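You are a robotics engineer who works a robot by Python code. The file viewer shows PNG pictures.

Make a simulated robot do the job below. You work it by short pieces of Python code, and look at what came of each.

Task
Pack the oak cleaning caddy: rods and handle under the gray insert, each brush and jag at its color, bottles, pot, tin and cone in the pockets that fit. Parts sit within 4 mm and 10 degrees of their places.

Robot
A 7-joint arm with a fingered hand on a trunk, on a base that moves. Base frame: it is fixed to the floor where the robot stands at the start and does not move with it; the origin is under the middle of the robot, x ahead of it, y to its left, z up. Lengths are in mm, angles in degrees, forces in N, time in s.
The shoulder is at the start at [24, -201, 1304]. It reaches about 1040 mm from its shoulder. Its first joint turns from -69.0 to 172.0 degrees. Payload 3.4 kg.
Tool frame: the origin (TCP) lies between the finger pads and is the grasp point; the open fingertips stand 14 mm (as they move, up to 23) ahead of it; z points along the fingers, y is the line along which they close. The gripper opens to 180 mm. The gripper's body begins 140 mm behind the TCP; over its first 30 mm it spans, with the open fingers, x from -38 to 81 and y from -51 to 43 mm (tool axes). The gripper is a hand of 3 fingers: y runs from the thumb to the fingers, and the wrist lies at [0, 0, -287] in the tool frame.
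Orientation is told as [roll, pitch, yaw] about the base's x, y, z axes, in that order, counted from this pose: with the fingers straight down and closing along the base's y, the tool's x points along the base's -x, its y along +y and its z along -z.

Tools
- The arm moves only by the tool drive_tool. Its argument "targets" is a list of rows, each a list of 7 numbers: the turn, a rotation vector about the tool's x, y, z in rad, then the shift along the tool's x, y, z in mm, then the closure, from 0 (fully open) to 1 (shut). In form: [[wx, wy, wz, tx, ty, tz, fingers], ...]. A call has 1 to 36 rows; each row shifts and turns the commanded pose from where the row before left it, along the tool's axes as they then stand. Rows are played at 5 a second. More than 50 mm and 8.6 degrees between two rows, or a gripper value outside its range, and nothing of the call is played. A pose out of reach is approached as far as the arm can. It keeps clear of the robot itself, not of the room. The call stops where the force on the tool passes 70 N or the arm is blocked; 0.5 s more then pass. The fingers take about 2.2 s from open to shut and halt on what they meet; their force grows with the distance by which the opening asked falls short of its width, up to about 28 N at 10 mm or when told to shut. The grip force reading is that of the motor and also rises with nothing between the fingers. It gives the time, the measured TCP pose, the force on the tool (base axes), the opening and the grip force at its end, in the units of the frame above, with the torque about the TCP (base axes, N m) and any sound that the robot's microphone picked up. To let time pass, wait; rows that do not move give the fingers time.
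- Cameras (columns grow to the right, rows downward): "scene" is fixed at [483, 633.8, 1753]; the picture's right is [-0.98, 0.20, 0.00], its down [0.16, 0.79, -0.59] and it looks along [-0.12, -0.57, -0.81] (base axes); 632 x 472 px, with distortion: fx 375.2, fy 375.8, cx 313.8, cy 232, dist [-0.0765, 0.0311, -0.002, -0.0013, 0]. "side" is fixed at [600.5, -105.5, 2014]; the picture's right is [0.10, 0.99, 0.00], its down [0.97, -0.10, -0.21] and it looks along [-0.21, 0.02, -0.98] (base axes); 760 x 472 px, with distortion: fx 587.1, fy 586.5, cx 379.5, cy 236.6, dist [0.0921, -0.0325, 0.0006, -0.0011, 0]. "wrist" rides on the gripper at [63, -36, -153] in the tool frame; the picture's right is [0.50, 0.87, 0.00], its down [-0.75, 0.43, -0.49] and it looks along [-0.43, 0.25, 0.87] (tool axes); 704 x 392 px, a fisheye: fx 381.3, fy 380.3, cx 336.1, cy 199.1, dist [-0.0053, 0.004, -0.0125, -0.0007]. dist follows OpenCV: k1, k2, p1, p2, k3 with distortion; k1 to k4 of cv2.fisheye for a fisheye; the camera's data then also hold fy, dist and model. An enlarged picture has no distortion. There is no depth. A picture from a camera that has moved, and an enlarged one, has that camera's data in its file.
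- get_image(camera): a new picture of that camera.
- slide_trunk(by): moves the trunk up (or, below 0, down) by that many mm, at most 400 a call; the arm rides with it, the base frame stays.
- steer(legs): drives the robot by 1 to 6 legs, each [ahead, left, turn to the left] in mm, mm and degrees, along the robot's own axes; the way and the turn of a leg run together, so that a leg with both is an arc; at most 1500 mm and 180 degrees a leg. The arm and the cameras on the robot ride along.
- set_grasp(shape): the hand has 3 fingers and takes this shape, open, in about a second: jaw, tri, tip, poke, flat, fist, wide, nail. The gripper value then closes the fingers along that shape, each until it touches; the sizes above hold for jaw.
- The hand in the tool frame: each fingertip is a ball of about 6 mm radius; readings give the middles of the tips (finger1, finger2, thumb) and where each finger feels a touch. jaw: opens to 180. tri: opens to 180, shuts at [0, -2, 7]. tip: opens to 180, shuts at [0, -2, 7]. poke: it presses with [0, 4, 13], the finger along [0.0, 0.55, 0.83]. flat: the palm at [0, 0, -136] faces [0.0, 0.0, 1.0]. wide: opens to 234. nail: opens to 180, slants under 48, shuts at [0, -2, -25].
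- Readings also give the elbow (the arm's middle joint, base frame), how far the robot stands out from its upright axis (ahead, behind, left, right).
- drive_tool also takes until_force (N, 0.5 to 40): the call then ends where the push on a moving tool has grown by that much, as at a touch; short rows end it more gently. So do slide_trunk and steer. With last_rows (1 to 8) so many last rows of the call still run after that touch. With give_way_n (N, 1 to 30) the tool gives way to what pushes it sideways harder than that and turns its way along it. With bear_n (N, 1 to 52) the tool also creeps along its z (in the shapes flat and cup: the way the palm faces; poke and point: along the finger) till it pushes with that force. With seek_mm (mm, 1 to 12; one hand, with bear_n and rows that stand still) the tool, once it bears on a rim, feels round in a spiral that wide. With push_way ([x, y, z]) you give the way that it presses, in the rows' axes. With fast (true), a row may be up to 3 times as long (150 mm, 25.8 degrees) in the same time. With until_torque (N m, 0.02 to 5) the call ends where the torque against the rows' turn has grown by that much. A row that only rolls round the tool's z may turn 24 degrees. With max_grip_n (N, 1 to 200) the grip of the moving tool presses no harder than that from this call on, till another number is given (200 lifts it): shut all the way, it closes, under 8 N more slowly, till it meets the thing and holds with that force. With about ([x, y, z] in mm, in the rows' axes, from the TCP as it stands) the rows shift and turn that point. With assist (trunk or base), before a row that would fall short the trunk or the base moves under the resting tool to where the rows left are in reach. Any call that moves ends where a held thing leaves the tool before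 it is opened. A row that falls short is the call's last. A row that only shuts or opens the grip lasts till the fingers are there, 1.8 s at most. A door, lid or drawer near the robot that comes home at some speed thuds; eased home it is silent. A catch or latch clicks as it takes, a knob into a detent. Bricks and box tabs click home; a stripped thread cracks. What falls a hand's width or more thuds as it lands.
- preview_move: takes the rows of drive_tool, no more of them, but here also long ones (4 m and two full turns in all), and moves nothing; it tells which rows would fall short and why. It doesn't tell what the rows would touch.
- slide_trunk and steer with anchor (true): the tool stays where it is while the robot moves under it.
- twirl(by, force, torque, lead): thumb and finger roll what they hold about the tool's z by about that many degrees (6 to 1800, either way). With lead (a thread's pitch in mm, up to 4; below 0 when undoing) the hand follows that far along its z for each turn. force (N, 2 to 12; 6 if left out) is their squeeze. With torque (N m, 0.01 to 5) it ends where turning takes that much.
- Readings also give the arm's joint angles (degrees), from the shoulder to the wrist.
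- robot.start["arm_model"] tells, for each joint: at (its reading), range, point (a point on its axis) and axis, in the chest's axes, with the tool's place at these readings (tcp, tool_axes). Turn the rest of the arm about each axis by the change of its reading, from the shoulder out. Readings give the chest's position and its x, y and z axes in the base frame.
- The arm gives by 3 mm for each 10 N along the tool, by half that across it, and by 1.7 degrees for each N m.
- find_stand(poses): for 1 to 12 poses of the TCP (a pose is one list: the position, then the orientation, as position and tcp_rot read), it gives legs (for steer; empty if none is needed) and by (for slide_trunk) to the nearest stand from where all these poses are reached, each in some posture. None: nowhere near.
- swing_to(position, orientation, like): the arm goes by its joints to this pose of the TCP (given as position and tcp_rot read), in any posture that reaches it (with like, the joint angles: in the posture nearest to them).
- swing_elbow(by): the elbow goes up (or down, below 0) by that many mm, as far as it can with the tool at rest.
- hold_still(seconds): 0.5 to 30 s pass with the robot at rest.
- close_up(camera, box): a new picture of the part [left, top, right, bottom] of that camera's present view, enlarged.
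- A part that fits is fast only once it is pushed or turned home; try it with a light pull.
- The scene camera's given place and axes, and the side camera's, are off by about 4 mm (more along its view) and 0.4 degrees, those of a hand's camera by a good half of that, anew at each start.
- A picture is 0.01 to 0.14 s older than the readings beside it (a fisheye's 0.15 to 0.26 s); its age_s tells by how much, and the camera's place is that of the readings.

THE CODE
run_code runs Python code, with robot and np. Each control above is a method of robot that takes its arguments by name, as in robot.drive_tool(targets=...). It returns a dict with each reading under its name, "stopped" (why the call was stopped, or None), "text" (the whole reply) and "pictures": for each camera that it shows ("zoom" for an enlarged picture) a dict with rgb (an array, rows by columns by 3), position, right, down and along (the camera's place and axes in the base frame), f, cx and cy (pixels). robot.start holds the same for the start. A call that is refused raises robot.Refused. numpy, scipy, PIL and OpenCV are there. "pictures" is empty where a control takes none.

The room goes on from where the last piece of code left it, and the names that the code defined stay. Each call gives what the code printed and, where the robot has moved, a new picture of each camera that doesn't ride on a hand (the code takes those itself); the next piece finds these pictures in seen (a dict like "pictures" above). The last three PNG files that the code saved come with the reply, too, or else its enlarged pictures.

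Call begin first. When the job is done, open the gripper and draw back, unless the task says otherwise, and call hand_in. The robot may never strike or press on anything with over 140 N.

Request:
begin()

```text
The code runs in /workdir/runs/start0.
t: 0.0
position: [344.8, -545.5, 1073.4]
tcp_rot: [0.0, 0.2, 0.1]
force: [-0.2, -0.1, 0.7]
torque: [-0.02, -0.01, -0.01]
finger_gap: 179.8
grip_force: 0.0
shape: jaw
fingertips: [[83.2, 48.0, 7.4], [-82.8, 48.5, 6.5], [-0.3, -96.0, 6.4]]
joint angles: [66.8, 102.6, -59.9, 123.6, 97.6, -93.0, -67.5]
elbow: [-24.1, -586.4, 1341.1]
trunk travel left (down, up): [-410.0, 132.0]
robot x, y, heading: [2.6, -2.3, -0.0]
stands out: [437.0, 257.0, 238.0, 663.0]
chest position: [4.7, -9.6, 1304.9]
chest axes: [[0.9999, 0.0001, -0.013], [0.0, 1.0, 0.0063], [0.013, -0.0063, 0.9999]]
at 0 s; pictures: scene, side
```

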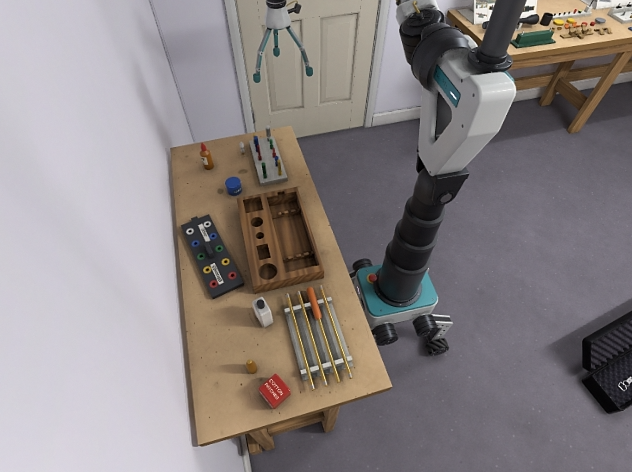

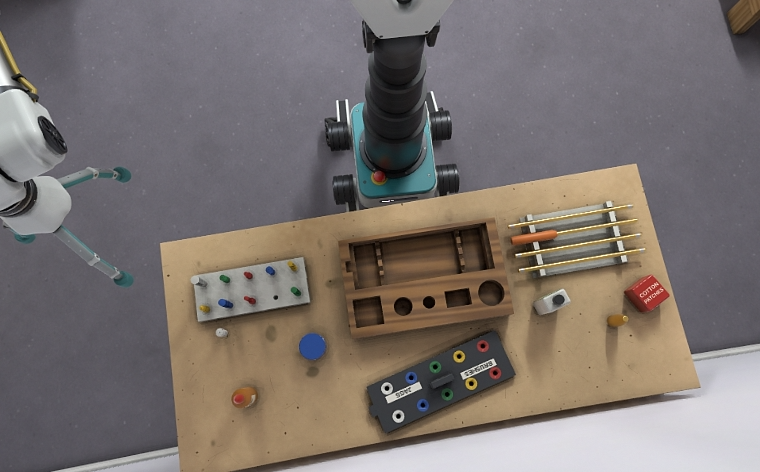

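```python
print(robot.start.keys())
print(robot.start['arm_model'])
for k,v in robot.start['pictures'].items():
    print(k,{a:(b if a!='rgb' else b.shape) for a,b in v.items()})
from PIL import Image
r=robot.close_up(camera='side',box=[325,205,525,345]); 
print(r['text'])
z=r['pictures']['zoom'];print({a:(b if a!='rgb' else b.shape) for a,b in z.items()})
Image.fromarray(z['rgb']).save('a.png')
r=robot.close_up(camera='side',box=[180,240,340,420]); Image.fromarray(r['pictures']['zoom']['rgb']).save('b.png')
r=robot.close_up(camera='side',box=[495,185,685,340]); Image.fromarray(r['pictures']['zoom']['rgb']).save('c.png')
```

```text
dict_keys(['stopped', 'text', 't', 'position', 'tcp_rot', 'force', 'torque', 'finger_gap', 'grip_force', 'shape', 'fingertips', 'joint angles', 'elbow', 'trunk travel left (down, up)', 'robot x, y, heading', 'stands out', 'chest position', 'chest axes', 'pictures', 'arm_model'])
{'at': [66.85, 102.59, -59.87, 123.6, 97.65, -92.98, -67.51], 'range': [[-66.0, 170.0], [-23.0, 147.0], [-147.0, 147.0], [2.0, 144.0], [-164.0, 164.0], [-115.0, 115.0], [-172.0, 172.0]], 'point': [[18.6, -117.8, 1.3], [18.6, -192.7, 1.8], [-4.5, -305.3, 12.4], [-27.3, -574.1, 41.3], [89.4, -559.9, 52.8], [337.5, -528.6, 68.2], [338.2, -529.3, 13.2]], 'axis': [[-0.0001, -1.0, 0.0063], [-0.3922, -0.0058, -0.9198], [-0.2005, -0.9754, 0.0916], [-0.1115, 0.1156, 0.987], [0.9217, 0.3834, 0.0592], [0.3831, -0.9235, 0.0166], [0.013, -0.0126, -0.9998]], 'slides': [False, False, False, False, False, False, False], 'tcp': [341.2, -532.2, -219.0], 'tool_axes': [[-0.9999, -0.0009, -0.013], [-0.0007, 0.9999, -0.0126], [0.013, -0.0126, -0.9998]]}
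scene {'position': array([ 483. ,  633.8, 1753. ]), 'right': array([-0.9801,  0.1984,  0.    ]), 'down': array([ 0.1609,  0.7949, -0.5851]), 'along': array([-0.1161, -0.5734, -0.811 ]), 'f': 375.2, 'cx': 313.8, 'cy': 232.0, 'fy': 375.8, 'dist': array([-0.0765,  0.0311, -0.002 , -0.0013,  0.    ]), 'model': 'radial', 'age_s': 0.089, 'rgb': (472, 632, 3)}
wrist {'position': array([ 280.6, -581.6, 1226. ]), 'right': array([-5.005e-01,  8.658e-01,  2.000e-04]), 'down': array([0.7541, 0.4358, 0.4914]), 'along': array([ 0.4253,  0.2461, -0.871 ]), 'f': 381.3, 'cx': 336.1, 'cy': 199.1, 'fy': 380.3, 'dist': array([-0.0053,  0.004 , -0.0125, -0.0007]), 'model': 'fisheye', 'age_s': 0.214, 'rgb': (392, 704, 3)}
side {'position': array([ 600.5, -105.5, 2014. ]), 'right': array([0.1033, 0.9946, 0.    ]), 'down': array([ 0.9731, -0.1011, -0.2071]), 'along': array([-0.206 ,  0.0214, -0.9783]), 'f': 587.1, 'cx': 379.5, 'cy': 236.6, 'fy': 586.5, 'dist': array([ 0.0921, -0.0325,  0.0006, -0.0011,  0.    ]), 'model': 'radial', 'age_s': 0.093, 'rgb': (472, 760, 3)}
3.38 times; it has an f, cx and cy of its own
{'position': array([ 600.5, -105.5, 2014. ]), 'right': array([0.1033, 0.9946, 0.    ]), 'down': array([ 0.9731, -0.1011, -0.2071]), 'along': array([-0.206 ,  0.0214, -0.9783]), 'f': 1987.0, 'cx': 227.0, 'cy': 106.8, 'age_s': 0.093, 'rgb': (473, 760, 3)}
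at 0 s; pictures: a.png, b.png, c.png
```

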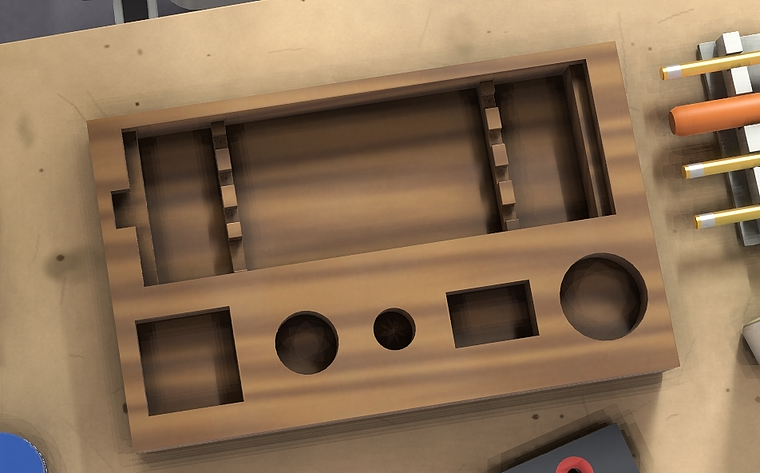

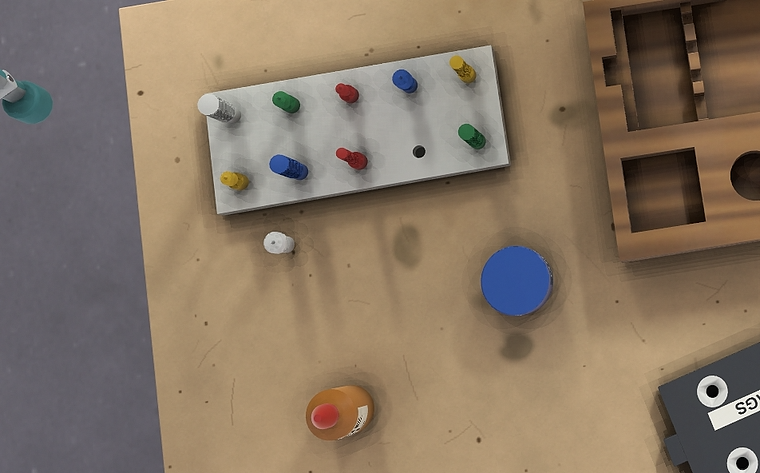

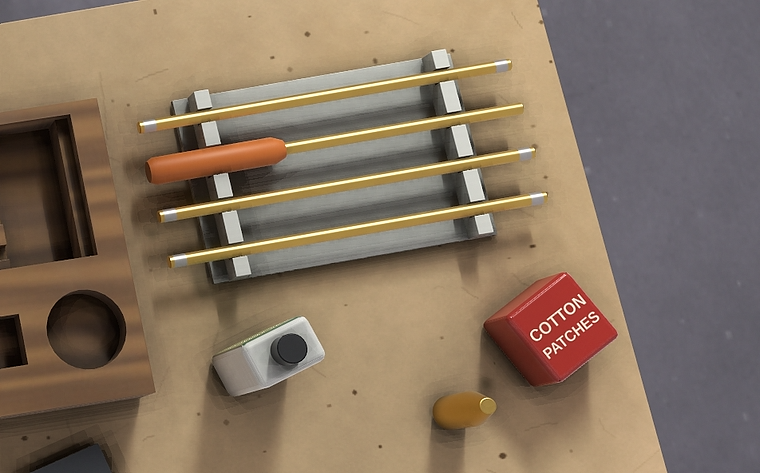

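```python
def cu(cam,box,name):
    r=robot.close_up(camera=cam,box=box); z=r['pictures']['zoom']; Image.fromarray(z['rgb']).save(name); return z
z1=cu('side',[355,320,530,440],'a.png')
z2=cu('scene',[190,120,310,210],'b.png')
z3=cu('scene',[170,180,340,310],'c.png')
```

```text
at 0 s; pictures: a.png, b.png, c.png
```

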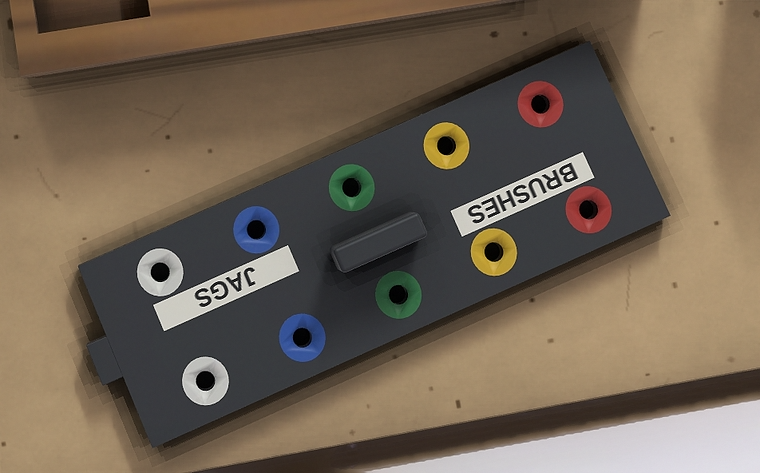

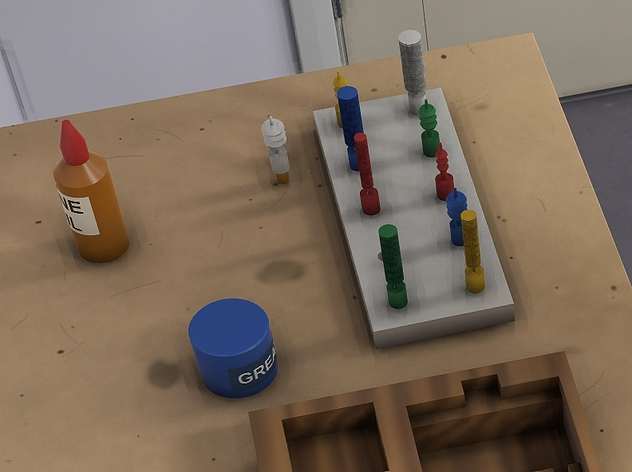

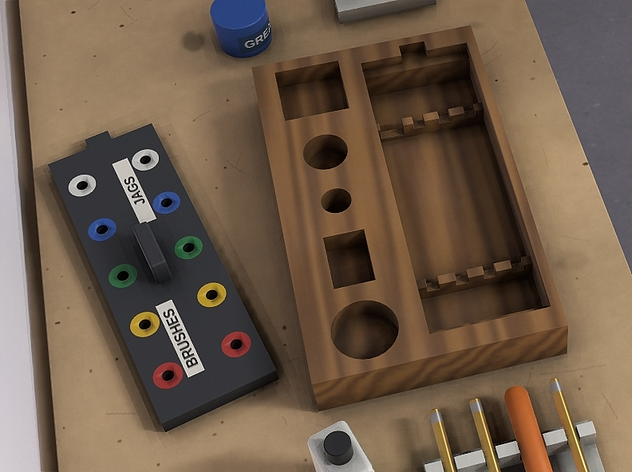

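```python
z4=cu('scene',[225,275,375,415],'a.png')
z5=cu('scene',[230,180,335,300],'b.png')
r=robot.get_image(camera='wrist'); Image.fromarray(r['pictures']['wrist']['rgb']).save('c.png')
```

```text
at 0 s; pictures: a.png, b.png, c.png
```

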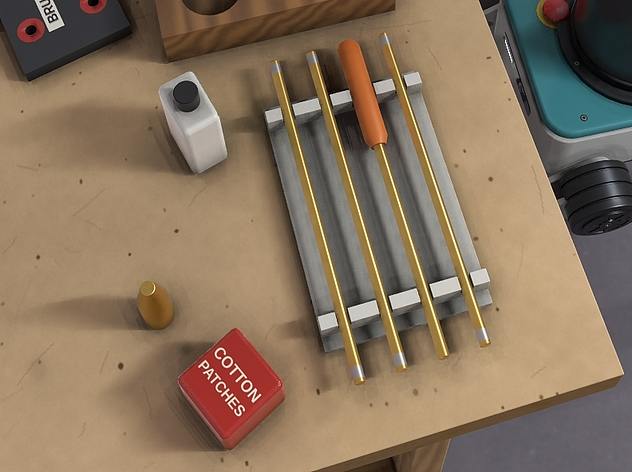

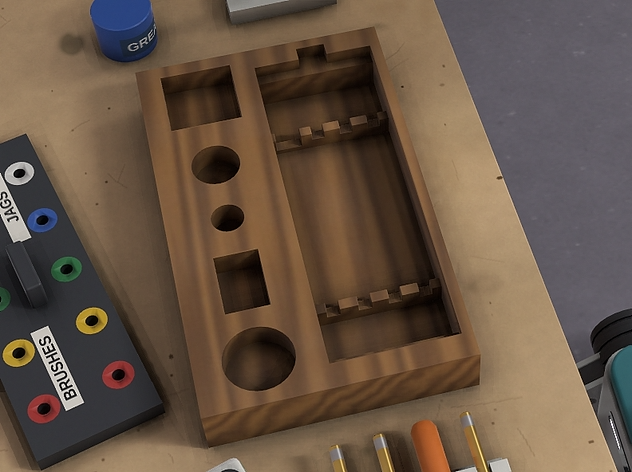

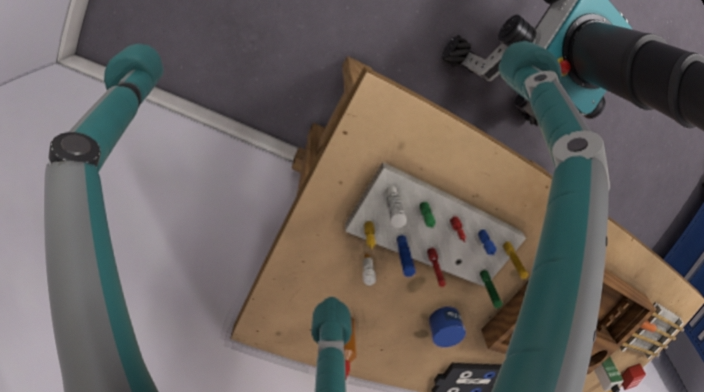

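```python
import cv2, pickle, time
from scipy.spatial.transform import Rotation as Rot
from scipy.optimize import least_squares
from PIL import ImageDraw
np.set_printoptions(precision=1,suppress=True,linewidth=160)
def camR(c):
    M=np.array([c['right'],c['down'],c['along']],float)
    u,s,vt=np.linalg.svd(M); return u@vt
def ray(c,uv):
    u,v=uv; fy=c.get('fy',c['f'])
    K=np.array([[c['f'],0,c['cx']],[0,fy,c['cy']],[0,0,1.]])
    if 'dist' in c and c.get('model')=='fisheye':
        p=cv2.fisheye.undistortPoints(np.array([[[u,v]]],float),K,np.array(c['dist'],float))[0,0]
    elif 'dist' in c:
        p=cv2.undistortPoints(np.array([[[u,v]]],float),K,np.array(c['dist'],float))[0,0]
    else: p=[(u-c['cx'])/c['f'],(v-c['cy'])/fy]
    d=camR(c).T@np.array([p[0],p[1],1.]); return np.array(c['position'],float),d/np.linalg.norm(d)
def proj(c,P):
    P=np.atleast_2d(np.array(P,float)); q=(P-c['position'])@camR(c).T; fy=c.get('fy',c['f'])
    K=np.array([[c['f'],0,c['cx']],[0,fy,c['cy']],[0,0,1.]])
    if 'dist' in c and c.get('model')=='fisheye':
        uv=cv2.fisheye.projectPoints(q[None],np.zeros(3),np.zeros(3),K,np.array(c['dist'],float))[0][0]
    elif 'dist' in c:
        uv=cv2.projectPoints(q,np.zeros(3),np.zeros(3),K,np.array(c['dist'],float))[0][:,0]
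    else: uv=np.c_[q[:,0]/q[:,2]*c['f']+c['cx'],q[:,1]/q[:,2]*fy+c['cy']]
    return uv
def onz(c,uv,z):
    o,d=ray(c,uv); return o+d*(z-o[2])/d[2]
def tri(*obs):
    A=np.zeros((3,3));b=np.zeros(3);rs=[ray(c,uv) for c,uv in obs]
    for o,d in rs:
        M=np.eye(3)-np.outer(d,d);A+=M;b+=M@o
    P=np.linalg.solve(A,b); e=[np.linalg.norm(np.cross(P-o,d)) for o,d in rs]
    return P,np.array(e)
zc=z if False else None
s1=robot.close_up(camera='side',box=[325,205,525,345])['pictures']['zoom']
for a,b in [((87,120),(375,27)),((615,41),(480,355)),((679,367),(202,418)),((133,452),(135,72))]:
    print(tri((s1,a),(z5,b)))
s2=robot.close_up(camera='side',box=[180,240,340,420])['pictures']['zoom']
s3=robot.close_up(camera='side',box=[495,185,685,340])['pictures']['zoom']
print('table corner',tri((s2,(119,8)),(z2,(532,33))))
print('block',tri((s2,(492,45)),(z2,(514,305))),tri((s2,(510,164)),(z2,(375,333))))
print('grease top',tri((s2,(516,281)),(z2,(230,327))))
print('oil top',tri((s2,(322,417)),(z2,(66,123))))
print('white brush top',tri((s2,(209,104)),(z2,(410,37))))
print('white jag top',tri((s2,(273,243)),(z2,(271,117))))
print('cone top',tri((s3,(487,405)),(z4,(148,288))))
print('cap top',tri((s3,(291,348)),(z4,(186,91))))
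print('tin top',tri((s3,(565,273)),(z4,(285,385))))
print('rod ends',tri((s3,(139,127)),(z4,(384,35))),tri((s3,(511,65)),(z4,(486,345))))
print('insert',tri((z1,(160,272)),(z3,(146,160))),tri((z1,(588,209)),(z3,(167,375))))
```

```text
(array([ 368.5, -161.7,  885.9]), array([6.1, 6.1]))
(array([352.3, 148.9, 886.6]), array([4.7, 4.7]))
(array([542.6, 158.4, 884.8]), array([3.9, 3.9]))
(array([ 559.9, -152.7,  884.7]), array([6., 6.]))
table corner (array([ 329.7, -519.3,  839.8]), array([8.7, 8.7]))
block (array([ 389.4, -234.5,  856.8]), array([6.7, 6.7])) (array([ 479.4, -228.1,  856.1]), array([5.9, 5.9]))
grease top (array([ 565.8, -227.9,  879.6]), array([5.8, 5.8]))
oil top (array([ 644.5, -355.6,  945.7]), array([6.9, 6.9]))
white brush top (array([ 423.6, -429.8,  919.7]), array([7.5, 7.5]))
white jag top (array([ 522.9, -395.5,  896.6]), array([6.6, 6.6]))
cone top (array([571.7, 356.2, 902.8]), array([3.8, 3.8]))
cap top (array([527.2, 232.1, 935.2]), array([4., 4.]))
tin top (array([492.3, 430.8, 878.7]), array([2.2, 2.2]))
rod ends (array([368.6, 179.2, 862.6]), array([4.2, 4.2])) (array([351.2, 429.3, 864.2]), array([2.6, 2.6]))
insert (array([657.5, -95.5, 853. ]), array([5.8, 5.8])) (array([649.1, 112.9, 855. ]), array([5.4, 5.4]))
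at 0 s; pictures: 011_zoom.png, 012_zoom.png, 013_zoom.png
```

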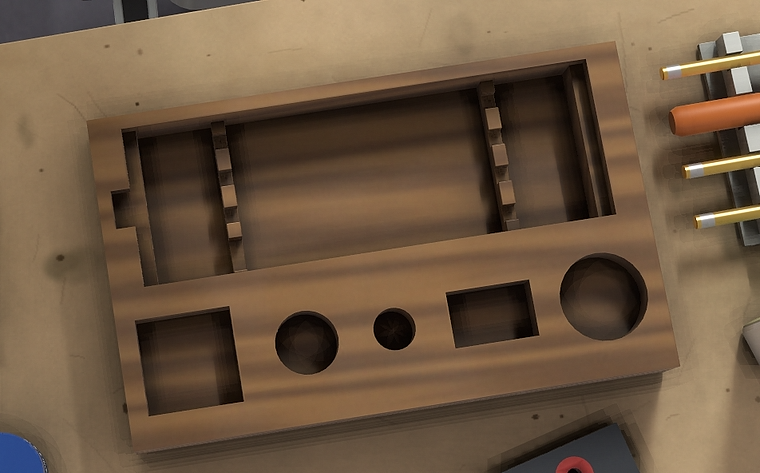

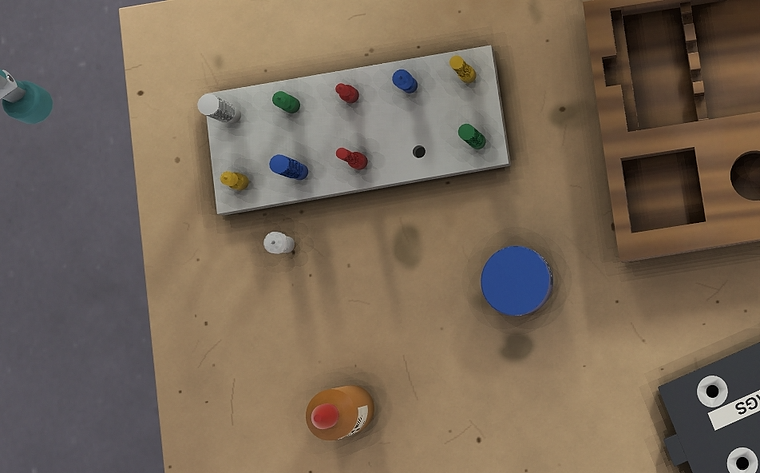

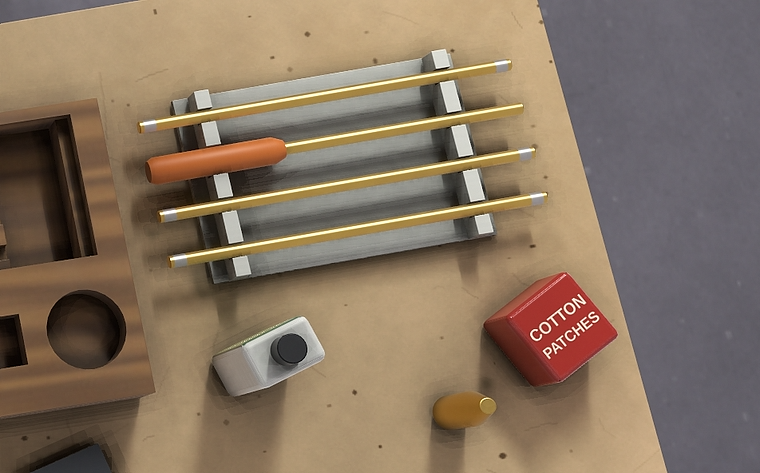

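```python
CAM0={k:{a:b for a,b in v.items() if a!='rgb'} for k,v in robot.start['pictures'].items()}
SZ={'scene':(632,472),'side':(760,472),'wrist':(704,392)}
def zoom_px(cam,u,v,mag=6):
    W,H=SZ[cam]; w=W/mag/2;h=H/mag/2
    u=min(max(u,w),W-w); v=min(max(v,h),H-h)
    return robot.close_up(camera=cam,box=[float(u-w),float(v-h),float(u+w),float(v+h)])['pictures']['zoom']
def zoomP(cam,P,mag=6):
    u,v=proj(CAM0[cam],P)[0]; z=zoom_px(cam,u,v,mag); z['cam']=cam; return z
def show(z,name,scale=1,gain=1):
    im=z['rgb'] if isinstance(z,dict) else z
    if gain!=1: im=(255*(im/255.)**(1/gain)).astype(np.uint8)
    if scale!=1: im=cv2.resize(im,None,fx=scale,fy=scale,interpolation=cv2.INTER_CUBIC)
    Image.fromarray(im).save(name)
REF={}
t0=time.time()
for nm,P in dict(cl=(430,-90,870),cr=(420,90,870),pl=(510,-90,880),pr=(500,80,880),rl=(410,230,860),rr=(400,380,860),blk=(440,-330,880),oil=(600,-330,880),gre=(560,-230,860),il=(630,-60,850),ir=(620,70,850),sol=(525,235,880),tin=(540,390,870)).items():
    for cam in('side','scene'):
        REF[nm,cam]=zoomP(cam,P)
print(time.time()-t0)
show(REF['cl','side'],'a.png',1.5,1.5);show(REF['cr','side'],'b.png',1.5,1.5)
show(np.hstack([REF['cl','scene']['rgb'],REF['cr','scene']['rgb']]),'c.png',1.3,1.5)
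```

```text
20.941266298294067
at 0 s; pictures: a.png, b.png, c.png
```

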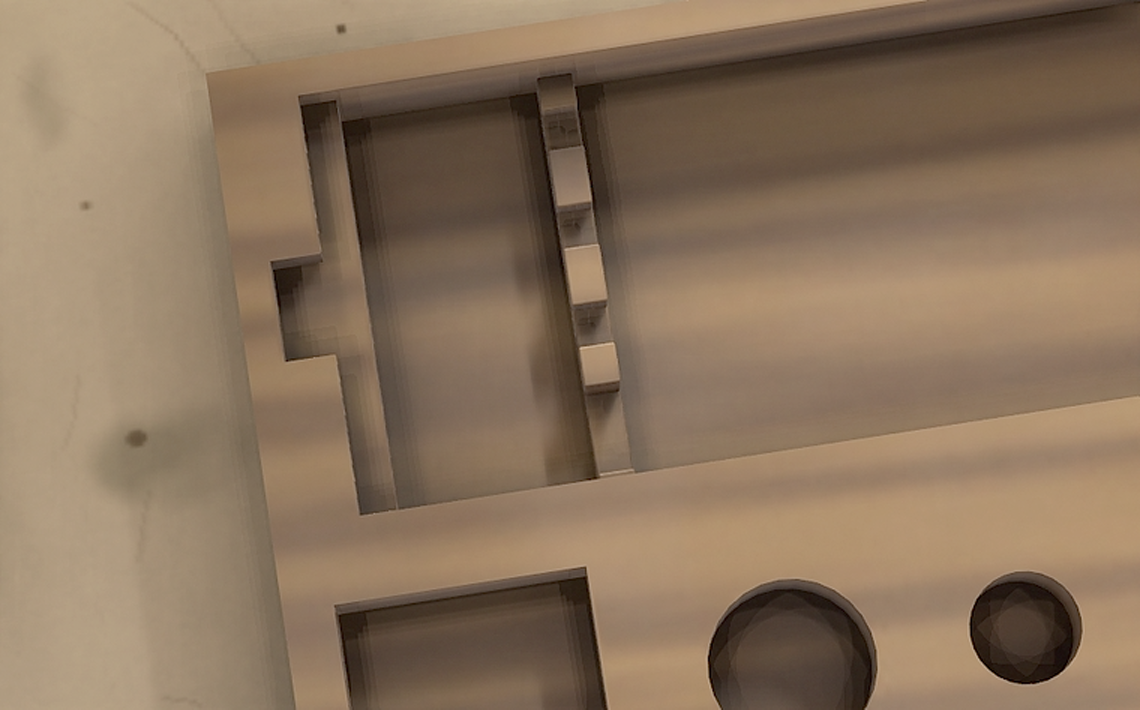

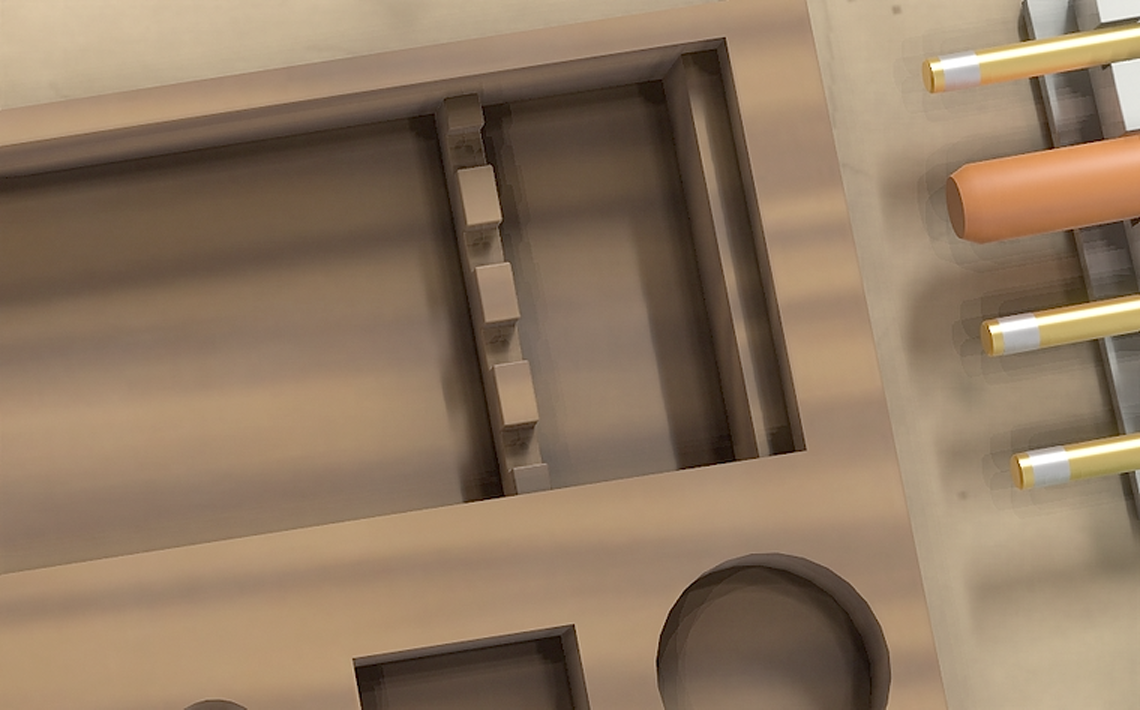

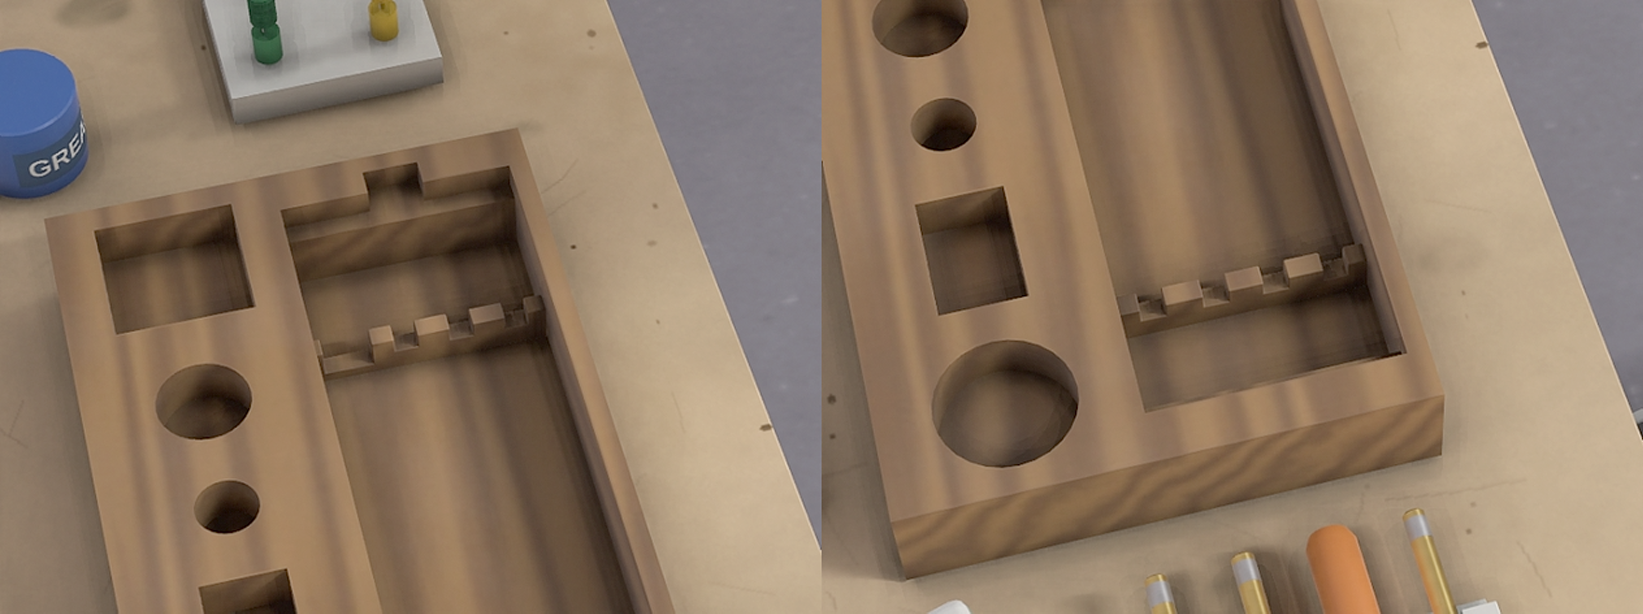

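```python
R0=np.diag([-1.,1,-1])
def Rof(rpy): return Rot.from_euler('xyz',rpy,degrees=True).as_matrix()@R0
def rpyof(R): return Rot.from_matrix(R@R0.T).as_euler('xyz',degrees=True)
S=dict(robot.start); G=[0.0]
def upd(r,quiet=False):
    global S
    S={**S,**{k:v for k,v in r.items() if k!='pictures'}}
    if not quiet: st(r)
    return r
def st(r=None):
    r=r or S
    print('t',r.get('t'),'pos',r.get('position'),'rot',r.get('tcp_rot'),'F',r.get('force'),'gap',r.get('finger_gap'),'gf',r.get('grip_force'),'stop',r.get('stopped'))
def cur(): return np.array(S['position'],float),Rof(S['tcp_rot'])
def mkrows(P,R,g=None,step=40,dang=7,start=None,nmin=1):
    p0,r0=start or cur(); P=np.array(P,float); g=G[0] if g is None else g
    rv=Rot.from_matrix(r0.T@R).as_rotvec()
    n=int(max(nmin,np.ceil(np.linalg.norm(P-p0)/step),np.ceil(np.degrees(np.linalg.norm(rv))/dang)))
    rows=[];r=r0
    for i in range(n):
        t=r.T@((P-p0)/n); rows.append([*(rv/n),*t,g]); r=r@Rot.from_rotvec(rv/n).as_matrix()
    return [[float(x) for x in row] for row in rows]
poses=[[645,-355,900,0,0,0],[424,-430,890,0,0,0],[572,356,880,0,0,0],[525,425,865,0,0,45],[400,300,862,0,0,94],[400,0,860,0,0,94],[655,10,870,0,0,108]]
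print(robot.find_stand(poses=poses)['text'])
poses=[[645,-355,900,0,0,0],[424,-430,890,0,0,0],[572,356,880,0,0,0],[525,425,865,0,0,45],[400,300,862,0,0,-86],[400,0,860,0,0,-86],[655,10,870,0,0,-72]]
print(robot.find_stand(poses=poses)['text'])
print(robot.preview_move(targets=mkrows([450,-100,1073],Rof([0,0,0]),step=50))['text'])
c=CAM0['side']
for uv in [(333,190),(458,180),(345,205),(395,205),(160,243),(636,164)]: print(uv,onz(c,uv,80),onz(c,uv,838))
```

```text
legs: [[75.0, 150.0, 0.0]]
by: -200.0
legs: [[75.0, 150.0, 0.0]]
by: -200.0
every row is in reach
fingertips at the last pose, as now bent (base frame): [[366.0, -52.0, 1067.0], [532.0, -52.0, 1067.0], [449.0, -196.0, 1067.0]]
(333, 190) [  14.6 -204.5   80. ] [ 244.2 -165.7  838. ]
(458, 180) [ 23.5 225.2  80. ] [249.6  95.6 838. ]
(345, 205) [  71.7 -168.6   80. ] [ 278.9 -143.9  838. ]
(395, 205) [89.2  0.7 80. ] [289.6 -40.9 838. ]
(160, 243) [ 139.5 -789.4   80. ] [ 320.2 -521.3  838. ]
(636, 164) [ 31.9 831.3  80. ] [254.7 464.1 838. ]
at 0 s; pictures: scene, side
```

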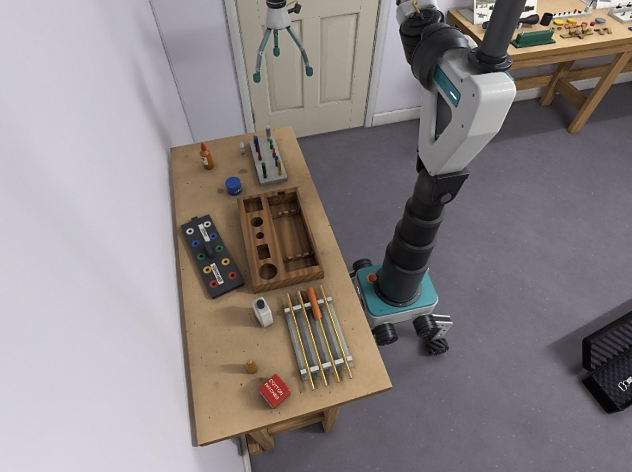

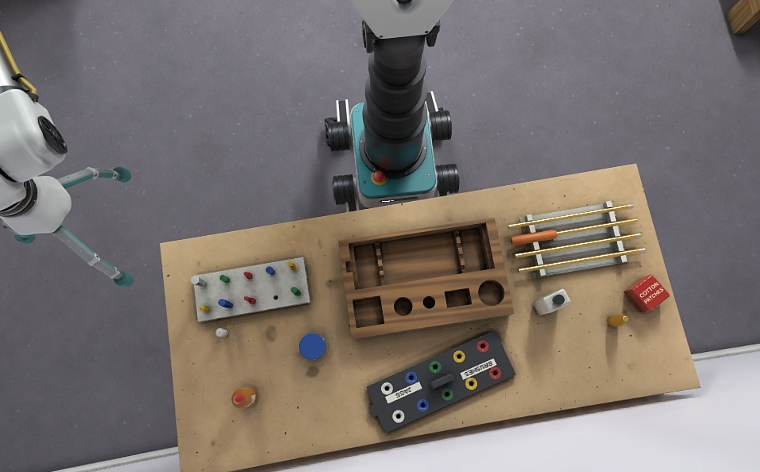

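```python
a=cu('scene',[230,230,490,470],'a.png')
show(a,'a.png',1.6,1.8)
r=robot.close_up(camera='wrist',box=[400,0,704,170]); show(r['pictures']['zoom'],'b.png',1.3,1.5)
c=CAM0['scene']
for uv in [(437,350),(262,451),(328,430),(385,340),(425,330),(362,266)]: print(uv,onz(c,uv,0),onz(c,uv,50))
```

```text
(437, 350) [-206.   189.8    0. ] [-186.4  202.5   50. ]
(262, 451) [662.4 445.2   0. ] [657.3 450.6  50. ]
(328, 430) [377.8 420.6   0. ] [380.8 426.7  50. ]
(385, 340) [23.  90.1  0. ] [ 36.1 105.6  50. ]
(425, 330) [-185.2   83.    -0. ] [-166.1   98.7   50. ]
(362, 266) [  20.9 -331.3    0. ] [  34.1 -303.8   50. ]
at 0 s; pictures: a.png, b.png
```

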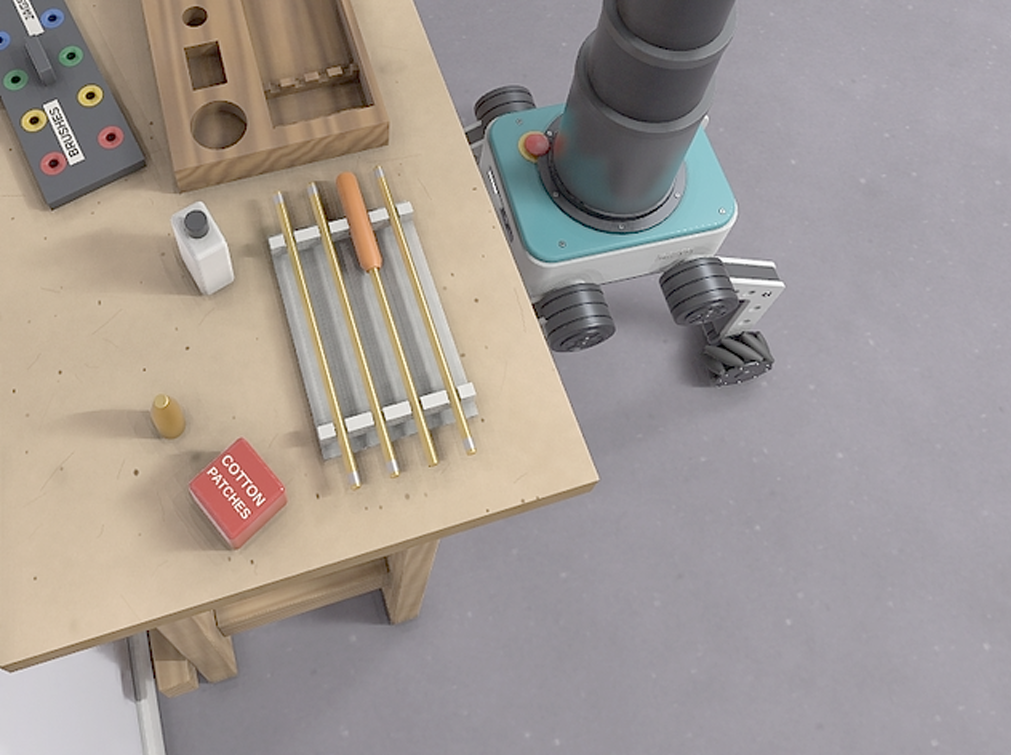

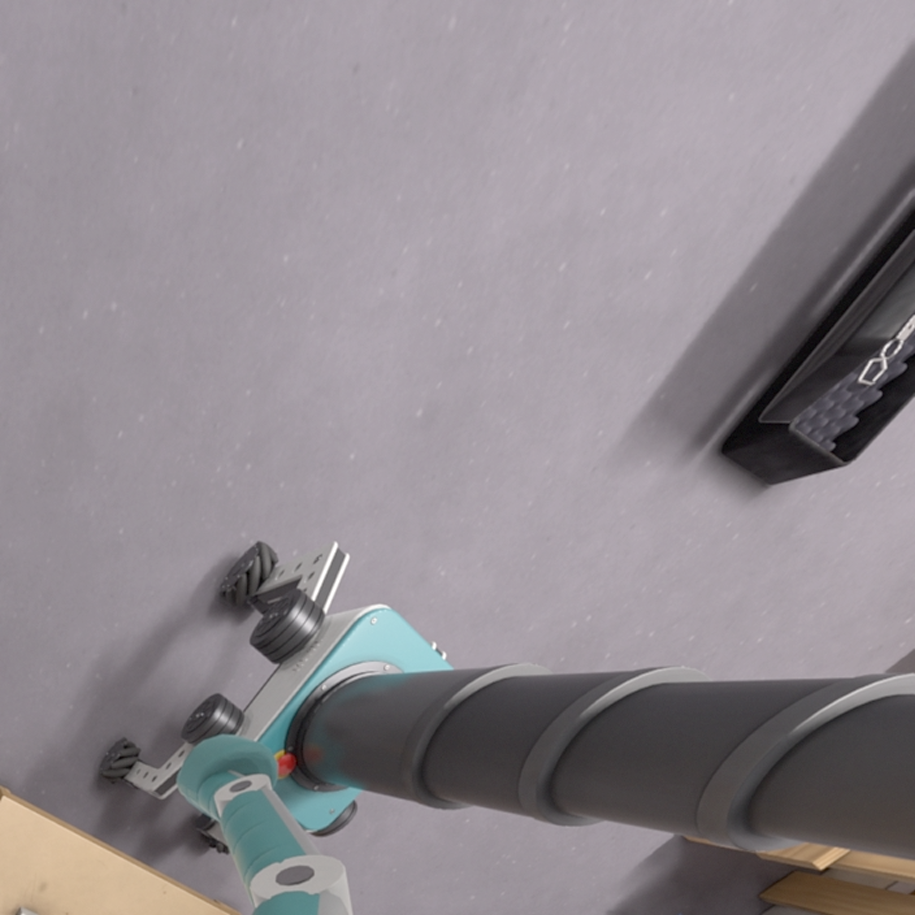

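```python
r=upd(robot.steer(legs=[[0,200,0]])); print(r['text'])
```

```text
t 2.1 pos [345.0, -338.8, 1075.6] rot [-0.3, 0.1, 0.2] F [0.3, 0.0, -0.4] gap 179.8 gf 0.0 stop None
t: 2.1
position: [345.0, -338.8, 1075.6]
tcp_rot: [-0.3, 0.1, 0.2]
force: [0.3, 0.0, -0.4]
torque: [0.02, 0.02, 0.01]
finger_gap: 179.8
grip_force: 0.0
shape: jaw
fingertips: [[83.2, 48.0, 7.4], [-82.8, 48.5, 6.5], [-0.3, -96.0, 6.4]]
joint angles: [66.9, 102.5, -59.8, 123.6, 97.7, -93.0, -67.5]
elbow: [-20.9, -381.7, 1340.2]
trunk travel left (down, up): [-410.0, 132.0]
robot x, y, heading: [-2.5, 201.2, 0.1]
stands out: [437.0, 270.0, 266.0, 656.0]
chest position: [4.7, 199.0, 1304.6]
chest axes: [[0.9999, 0.0001, -0.013], [-0.0001, 1.0, 0.0012], [0.013, -0.0012, 0.9999]]
at 2 s; pictures: scene, side
```

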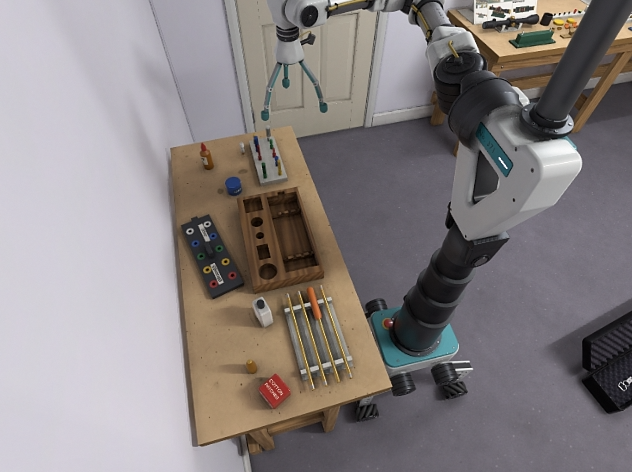

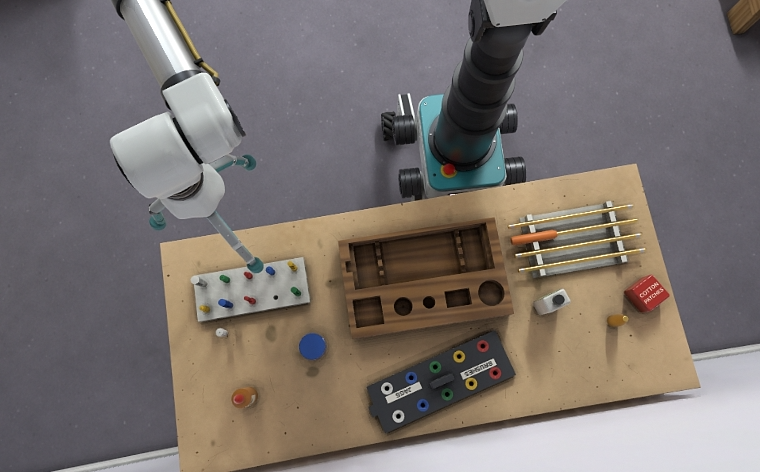

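```python
def drive(rows,quiet=True,**k):
    r=robot.drive_tool(targets=rows,**k); upd(r,quiet); G[0]=rows[-1][6]
    if r['stopped'] and quiet: print('STOPPED',r['stopped'])
    return r
def go(P,rpy=None,g=None,step=40,dang=7,quiet=False,nmin=1,**k):
    R=cur()[1] if rpy is None else (rpy if np.ndim(rpy)==2 else Rof(rpy))
    rows=mkrows(P,R,g,step,dang,nmin=nmin)
    while rows:
        r=drive(rows[:36],**k); rows=rows[36:]
        if r['stopped']: break
    if not quiet: st(r)
    return r
def tips(): 
    p,R=cur(); return p+np.array(S['fingertips'])@R.T
r=go([450,-50,1050],[0,0,0]); print(r['text'])
zs=zoomP('scene',[450,-50,1100],3.5); zd=zoomP('side',[450,-50,1050],4)
def mark(z,Ps,col=(255,0,0),rad=3,im=None,scale=1):
    im=z['rgb'].copy() if im is None else im
    for u,v in proj(z,Ps): cv2.circle(im,(int(round(((u+.5)*scale-.5)*16)),int(round(((v+.5)*scale-.5)*16))),rad*16,col,1,cv2.LINE_AA,4)
    return im
show(mark(zs,tips()),'a.png',1.5); show(mark(zd,tips()),'b.png',1.5)
w=robot.get_image(camera='wrist')['pictures']['wrist']; show(mark(w,tips()),'c.png',1.6)
```

```text
t 5.0 pos [449.5, -52.9, 1050.1] rot [0.0, 0.0, 0.0] F [-0.1, 0.3, -0.3] gap 179.8 gf 0.0 stop None
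t: 5.0
position: [449.5, -52.9, 1050.1]
tcp_rot: [0.0, 0.0, 0.0]
force: [-0.1, 0.3, -0.3]
torque: [0.03, 0.0, 0.01]
finger_gap: 179.8
grip_force: 0.0
shape: jaw
fingertips: [[83.2, 48.0, 7.4], [-82.8, 48.5, 6.5], [-0.3, -96.0, 6.4]]
joint angles: [69.5, 61.5, -59.6, 131.5, 90.1, -105.4, -22.7]
elbow: [222.4, -326.2, 1246.4]
joints allow a turn about the tool's z of: [190.0, -140.0]
trunk travel left (down, up): [-410.0, 132.0]
robot x, y, heading: [-2.5, 201.2, 0.1]
stands out: [541.0, 270.0, 266.0, 609.0]
chest position: [5.9, 194.1, 1305.4]
chest axes: [[0.9999, 0.0002, -0.0139], [-0.0001, 1.0, 0.0049], [0.0139, -0.0049, 0.9999]]
at 5 s; pictures: scene, side, a.png, b.png, c.png
```

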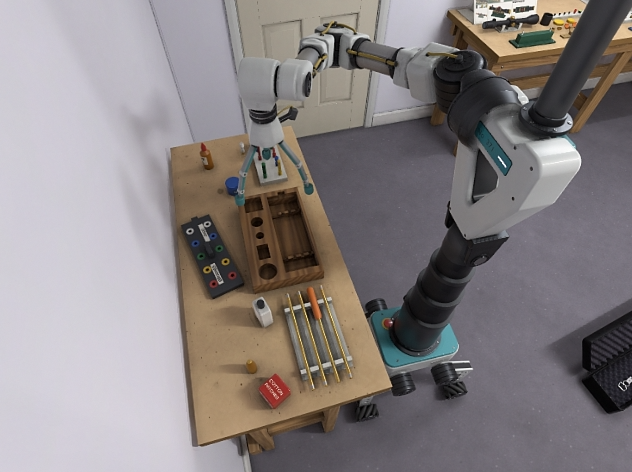

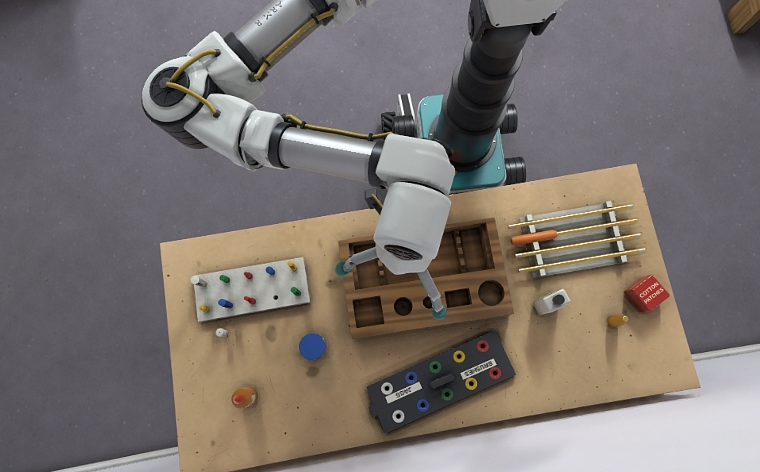

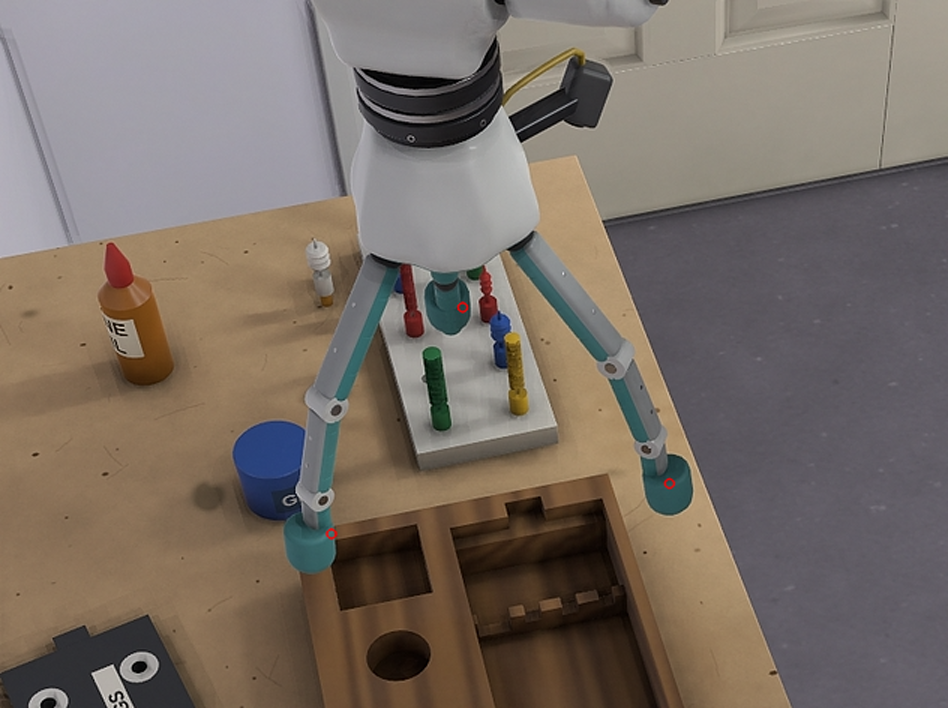

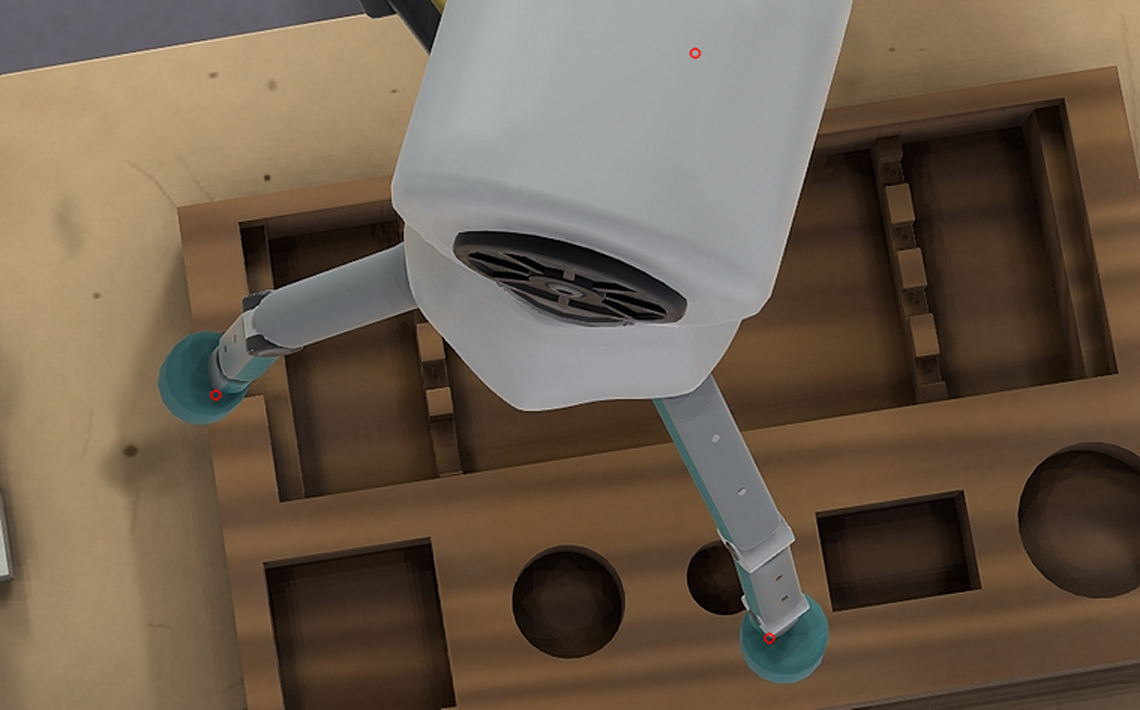

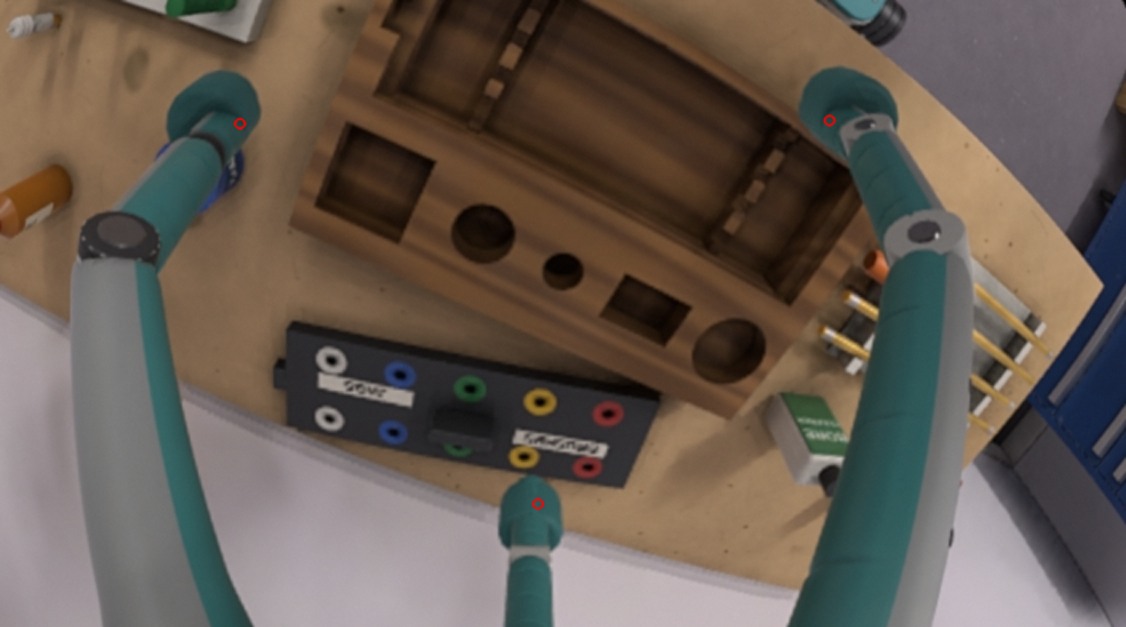

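```python
def grip(g,n=2,quiet=False,**k):
    r=drive([[0,0,0,0,0,0,float(g)]]*n,**k)
    if not quiet: st(r); print('  tips',r['fingertips'])
    return r
def wimg(): 
    w=robot.get_image(camera='wrist')['pictures']['wrist']; w['cam']='wrist'; return w
def wzoom(P,mag=3,w=None):
    w=w or wimg(); u,v=proj(w,P)[0]; z=zoom_px('wrist',u,v,mag); z['cam']='wrist'; return z
ims=[];iw=[]
for g in (0.5,0.85,1.0):
    grip(g,3)
    z=zoomP('scene',[450,-50,1075],6); ims.append(mark(z,tips())[:,116:516])
    z=wzoom(cur()[0],2.5); iw.append(mark(z,tips()))
show(np.hstack(ims),'a.png',1.3); print([i.shape for i in iw]); show(iw[1],'b.png',1.3); show(iw[2],'c.png',1.3)
```

```text
t 8.3 pos [448.4, -54.5, 1050.5] rot [0.1, 0.0, 0.0] F [0.1, 0.5, 0.5] gap 88.9 gf 0.1 stop None
  tips [[44.4, 25.0, 7.6], [-44.4, 25.2, 7.3], [0.5, -51.3, 7.5]]
t 10.1 pos [448.4, -54.8, 1050.4] rot [0.1, 0.0, 0.0] F [0.3, -0.1, 0.2] gap 26.2 gf 0.1 stop None
  tips [[16.3, 9.3, 7.3], [-17.2, 8.7, 7.5], [-0.1, -20.8, 6.7]]
t 11.9 pos [448.4, -54.7, 1050.4] rot [0.1, 0.0, 0.0] F [0.5, 0.4, 0.2] gap 0.1 gf 28.2 stop None
  tips [[3.5, 2.5, 6.8], [-2.8, 2.7, 7.8], [0.0, -1.6, 4.7]]
[(704, 704, 3), (704, 704, 3), (704, 704, 3)]
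at 12 s; pictures: scene, side, a.png, b.png, c.png
```

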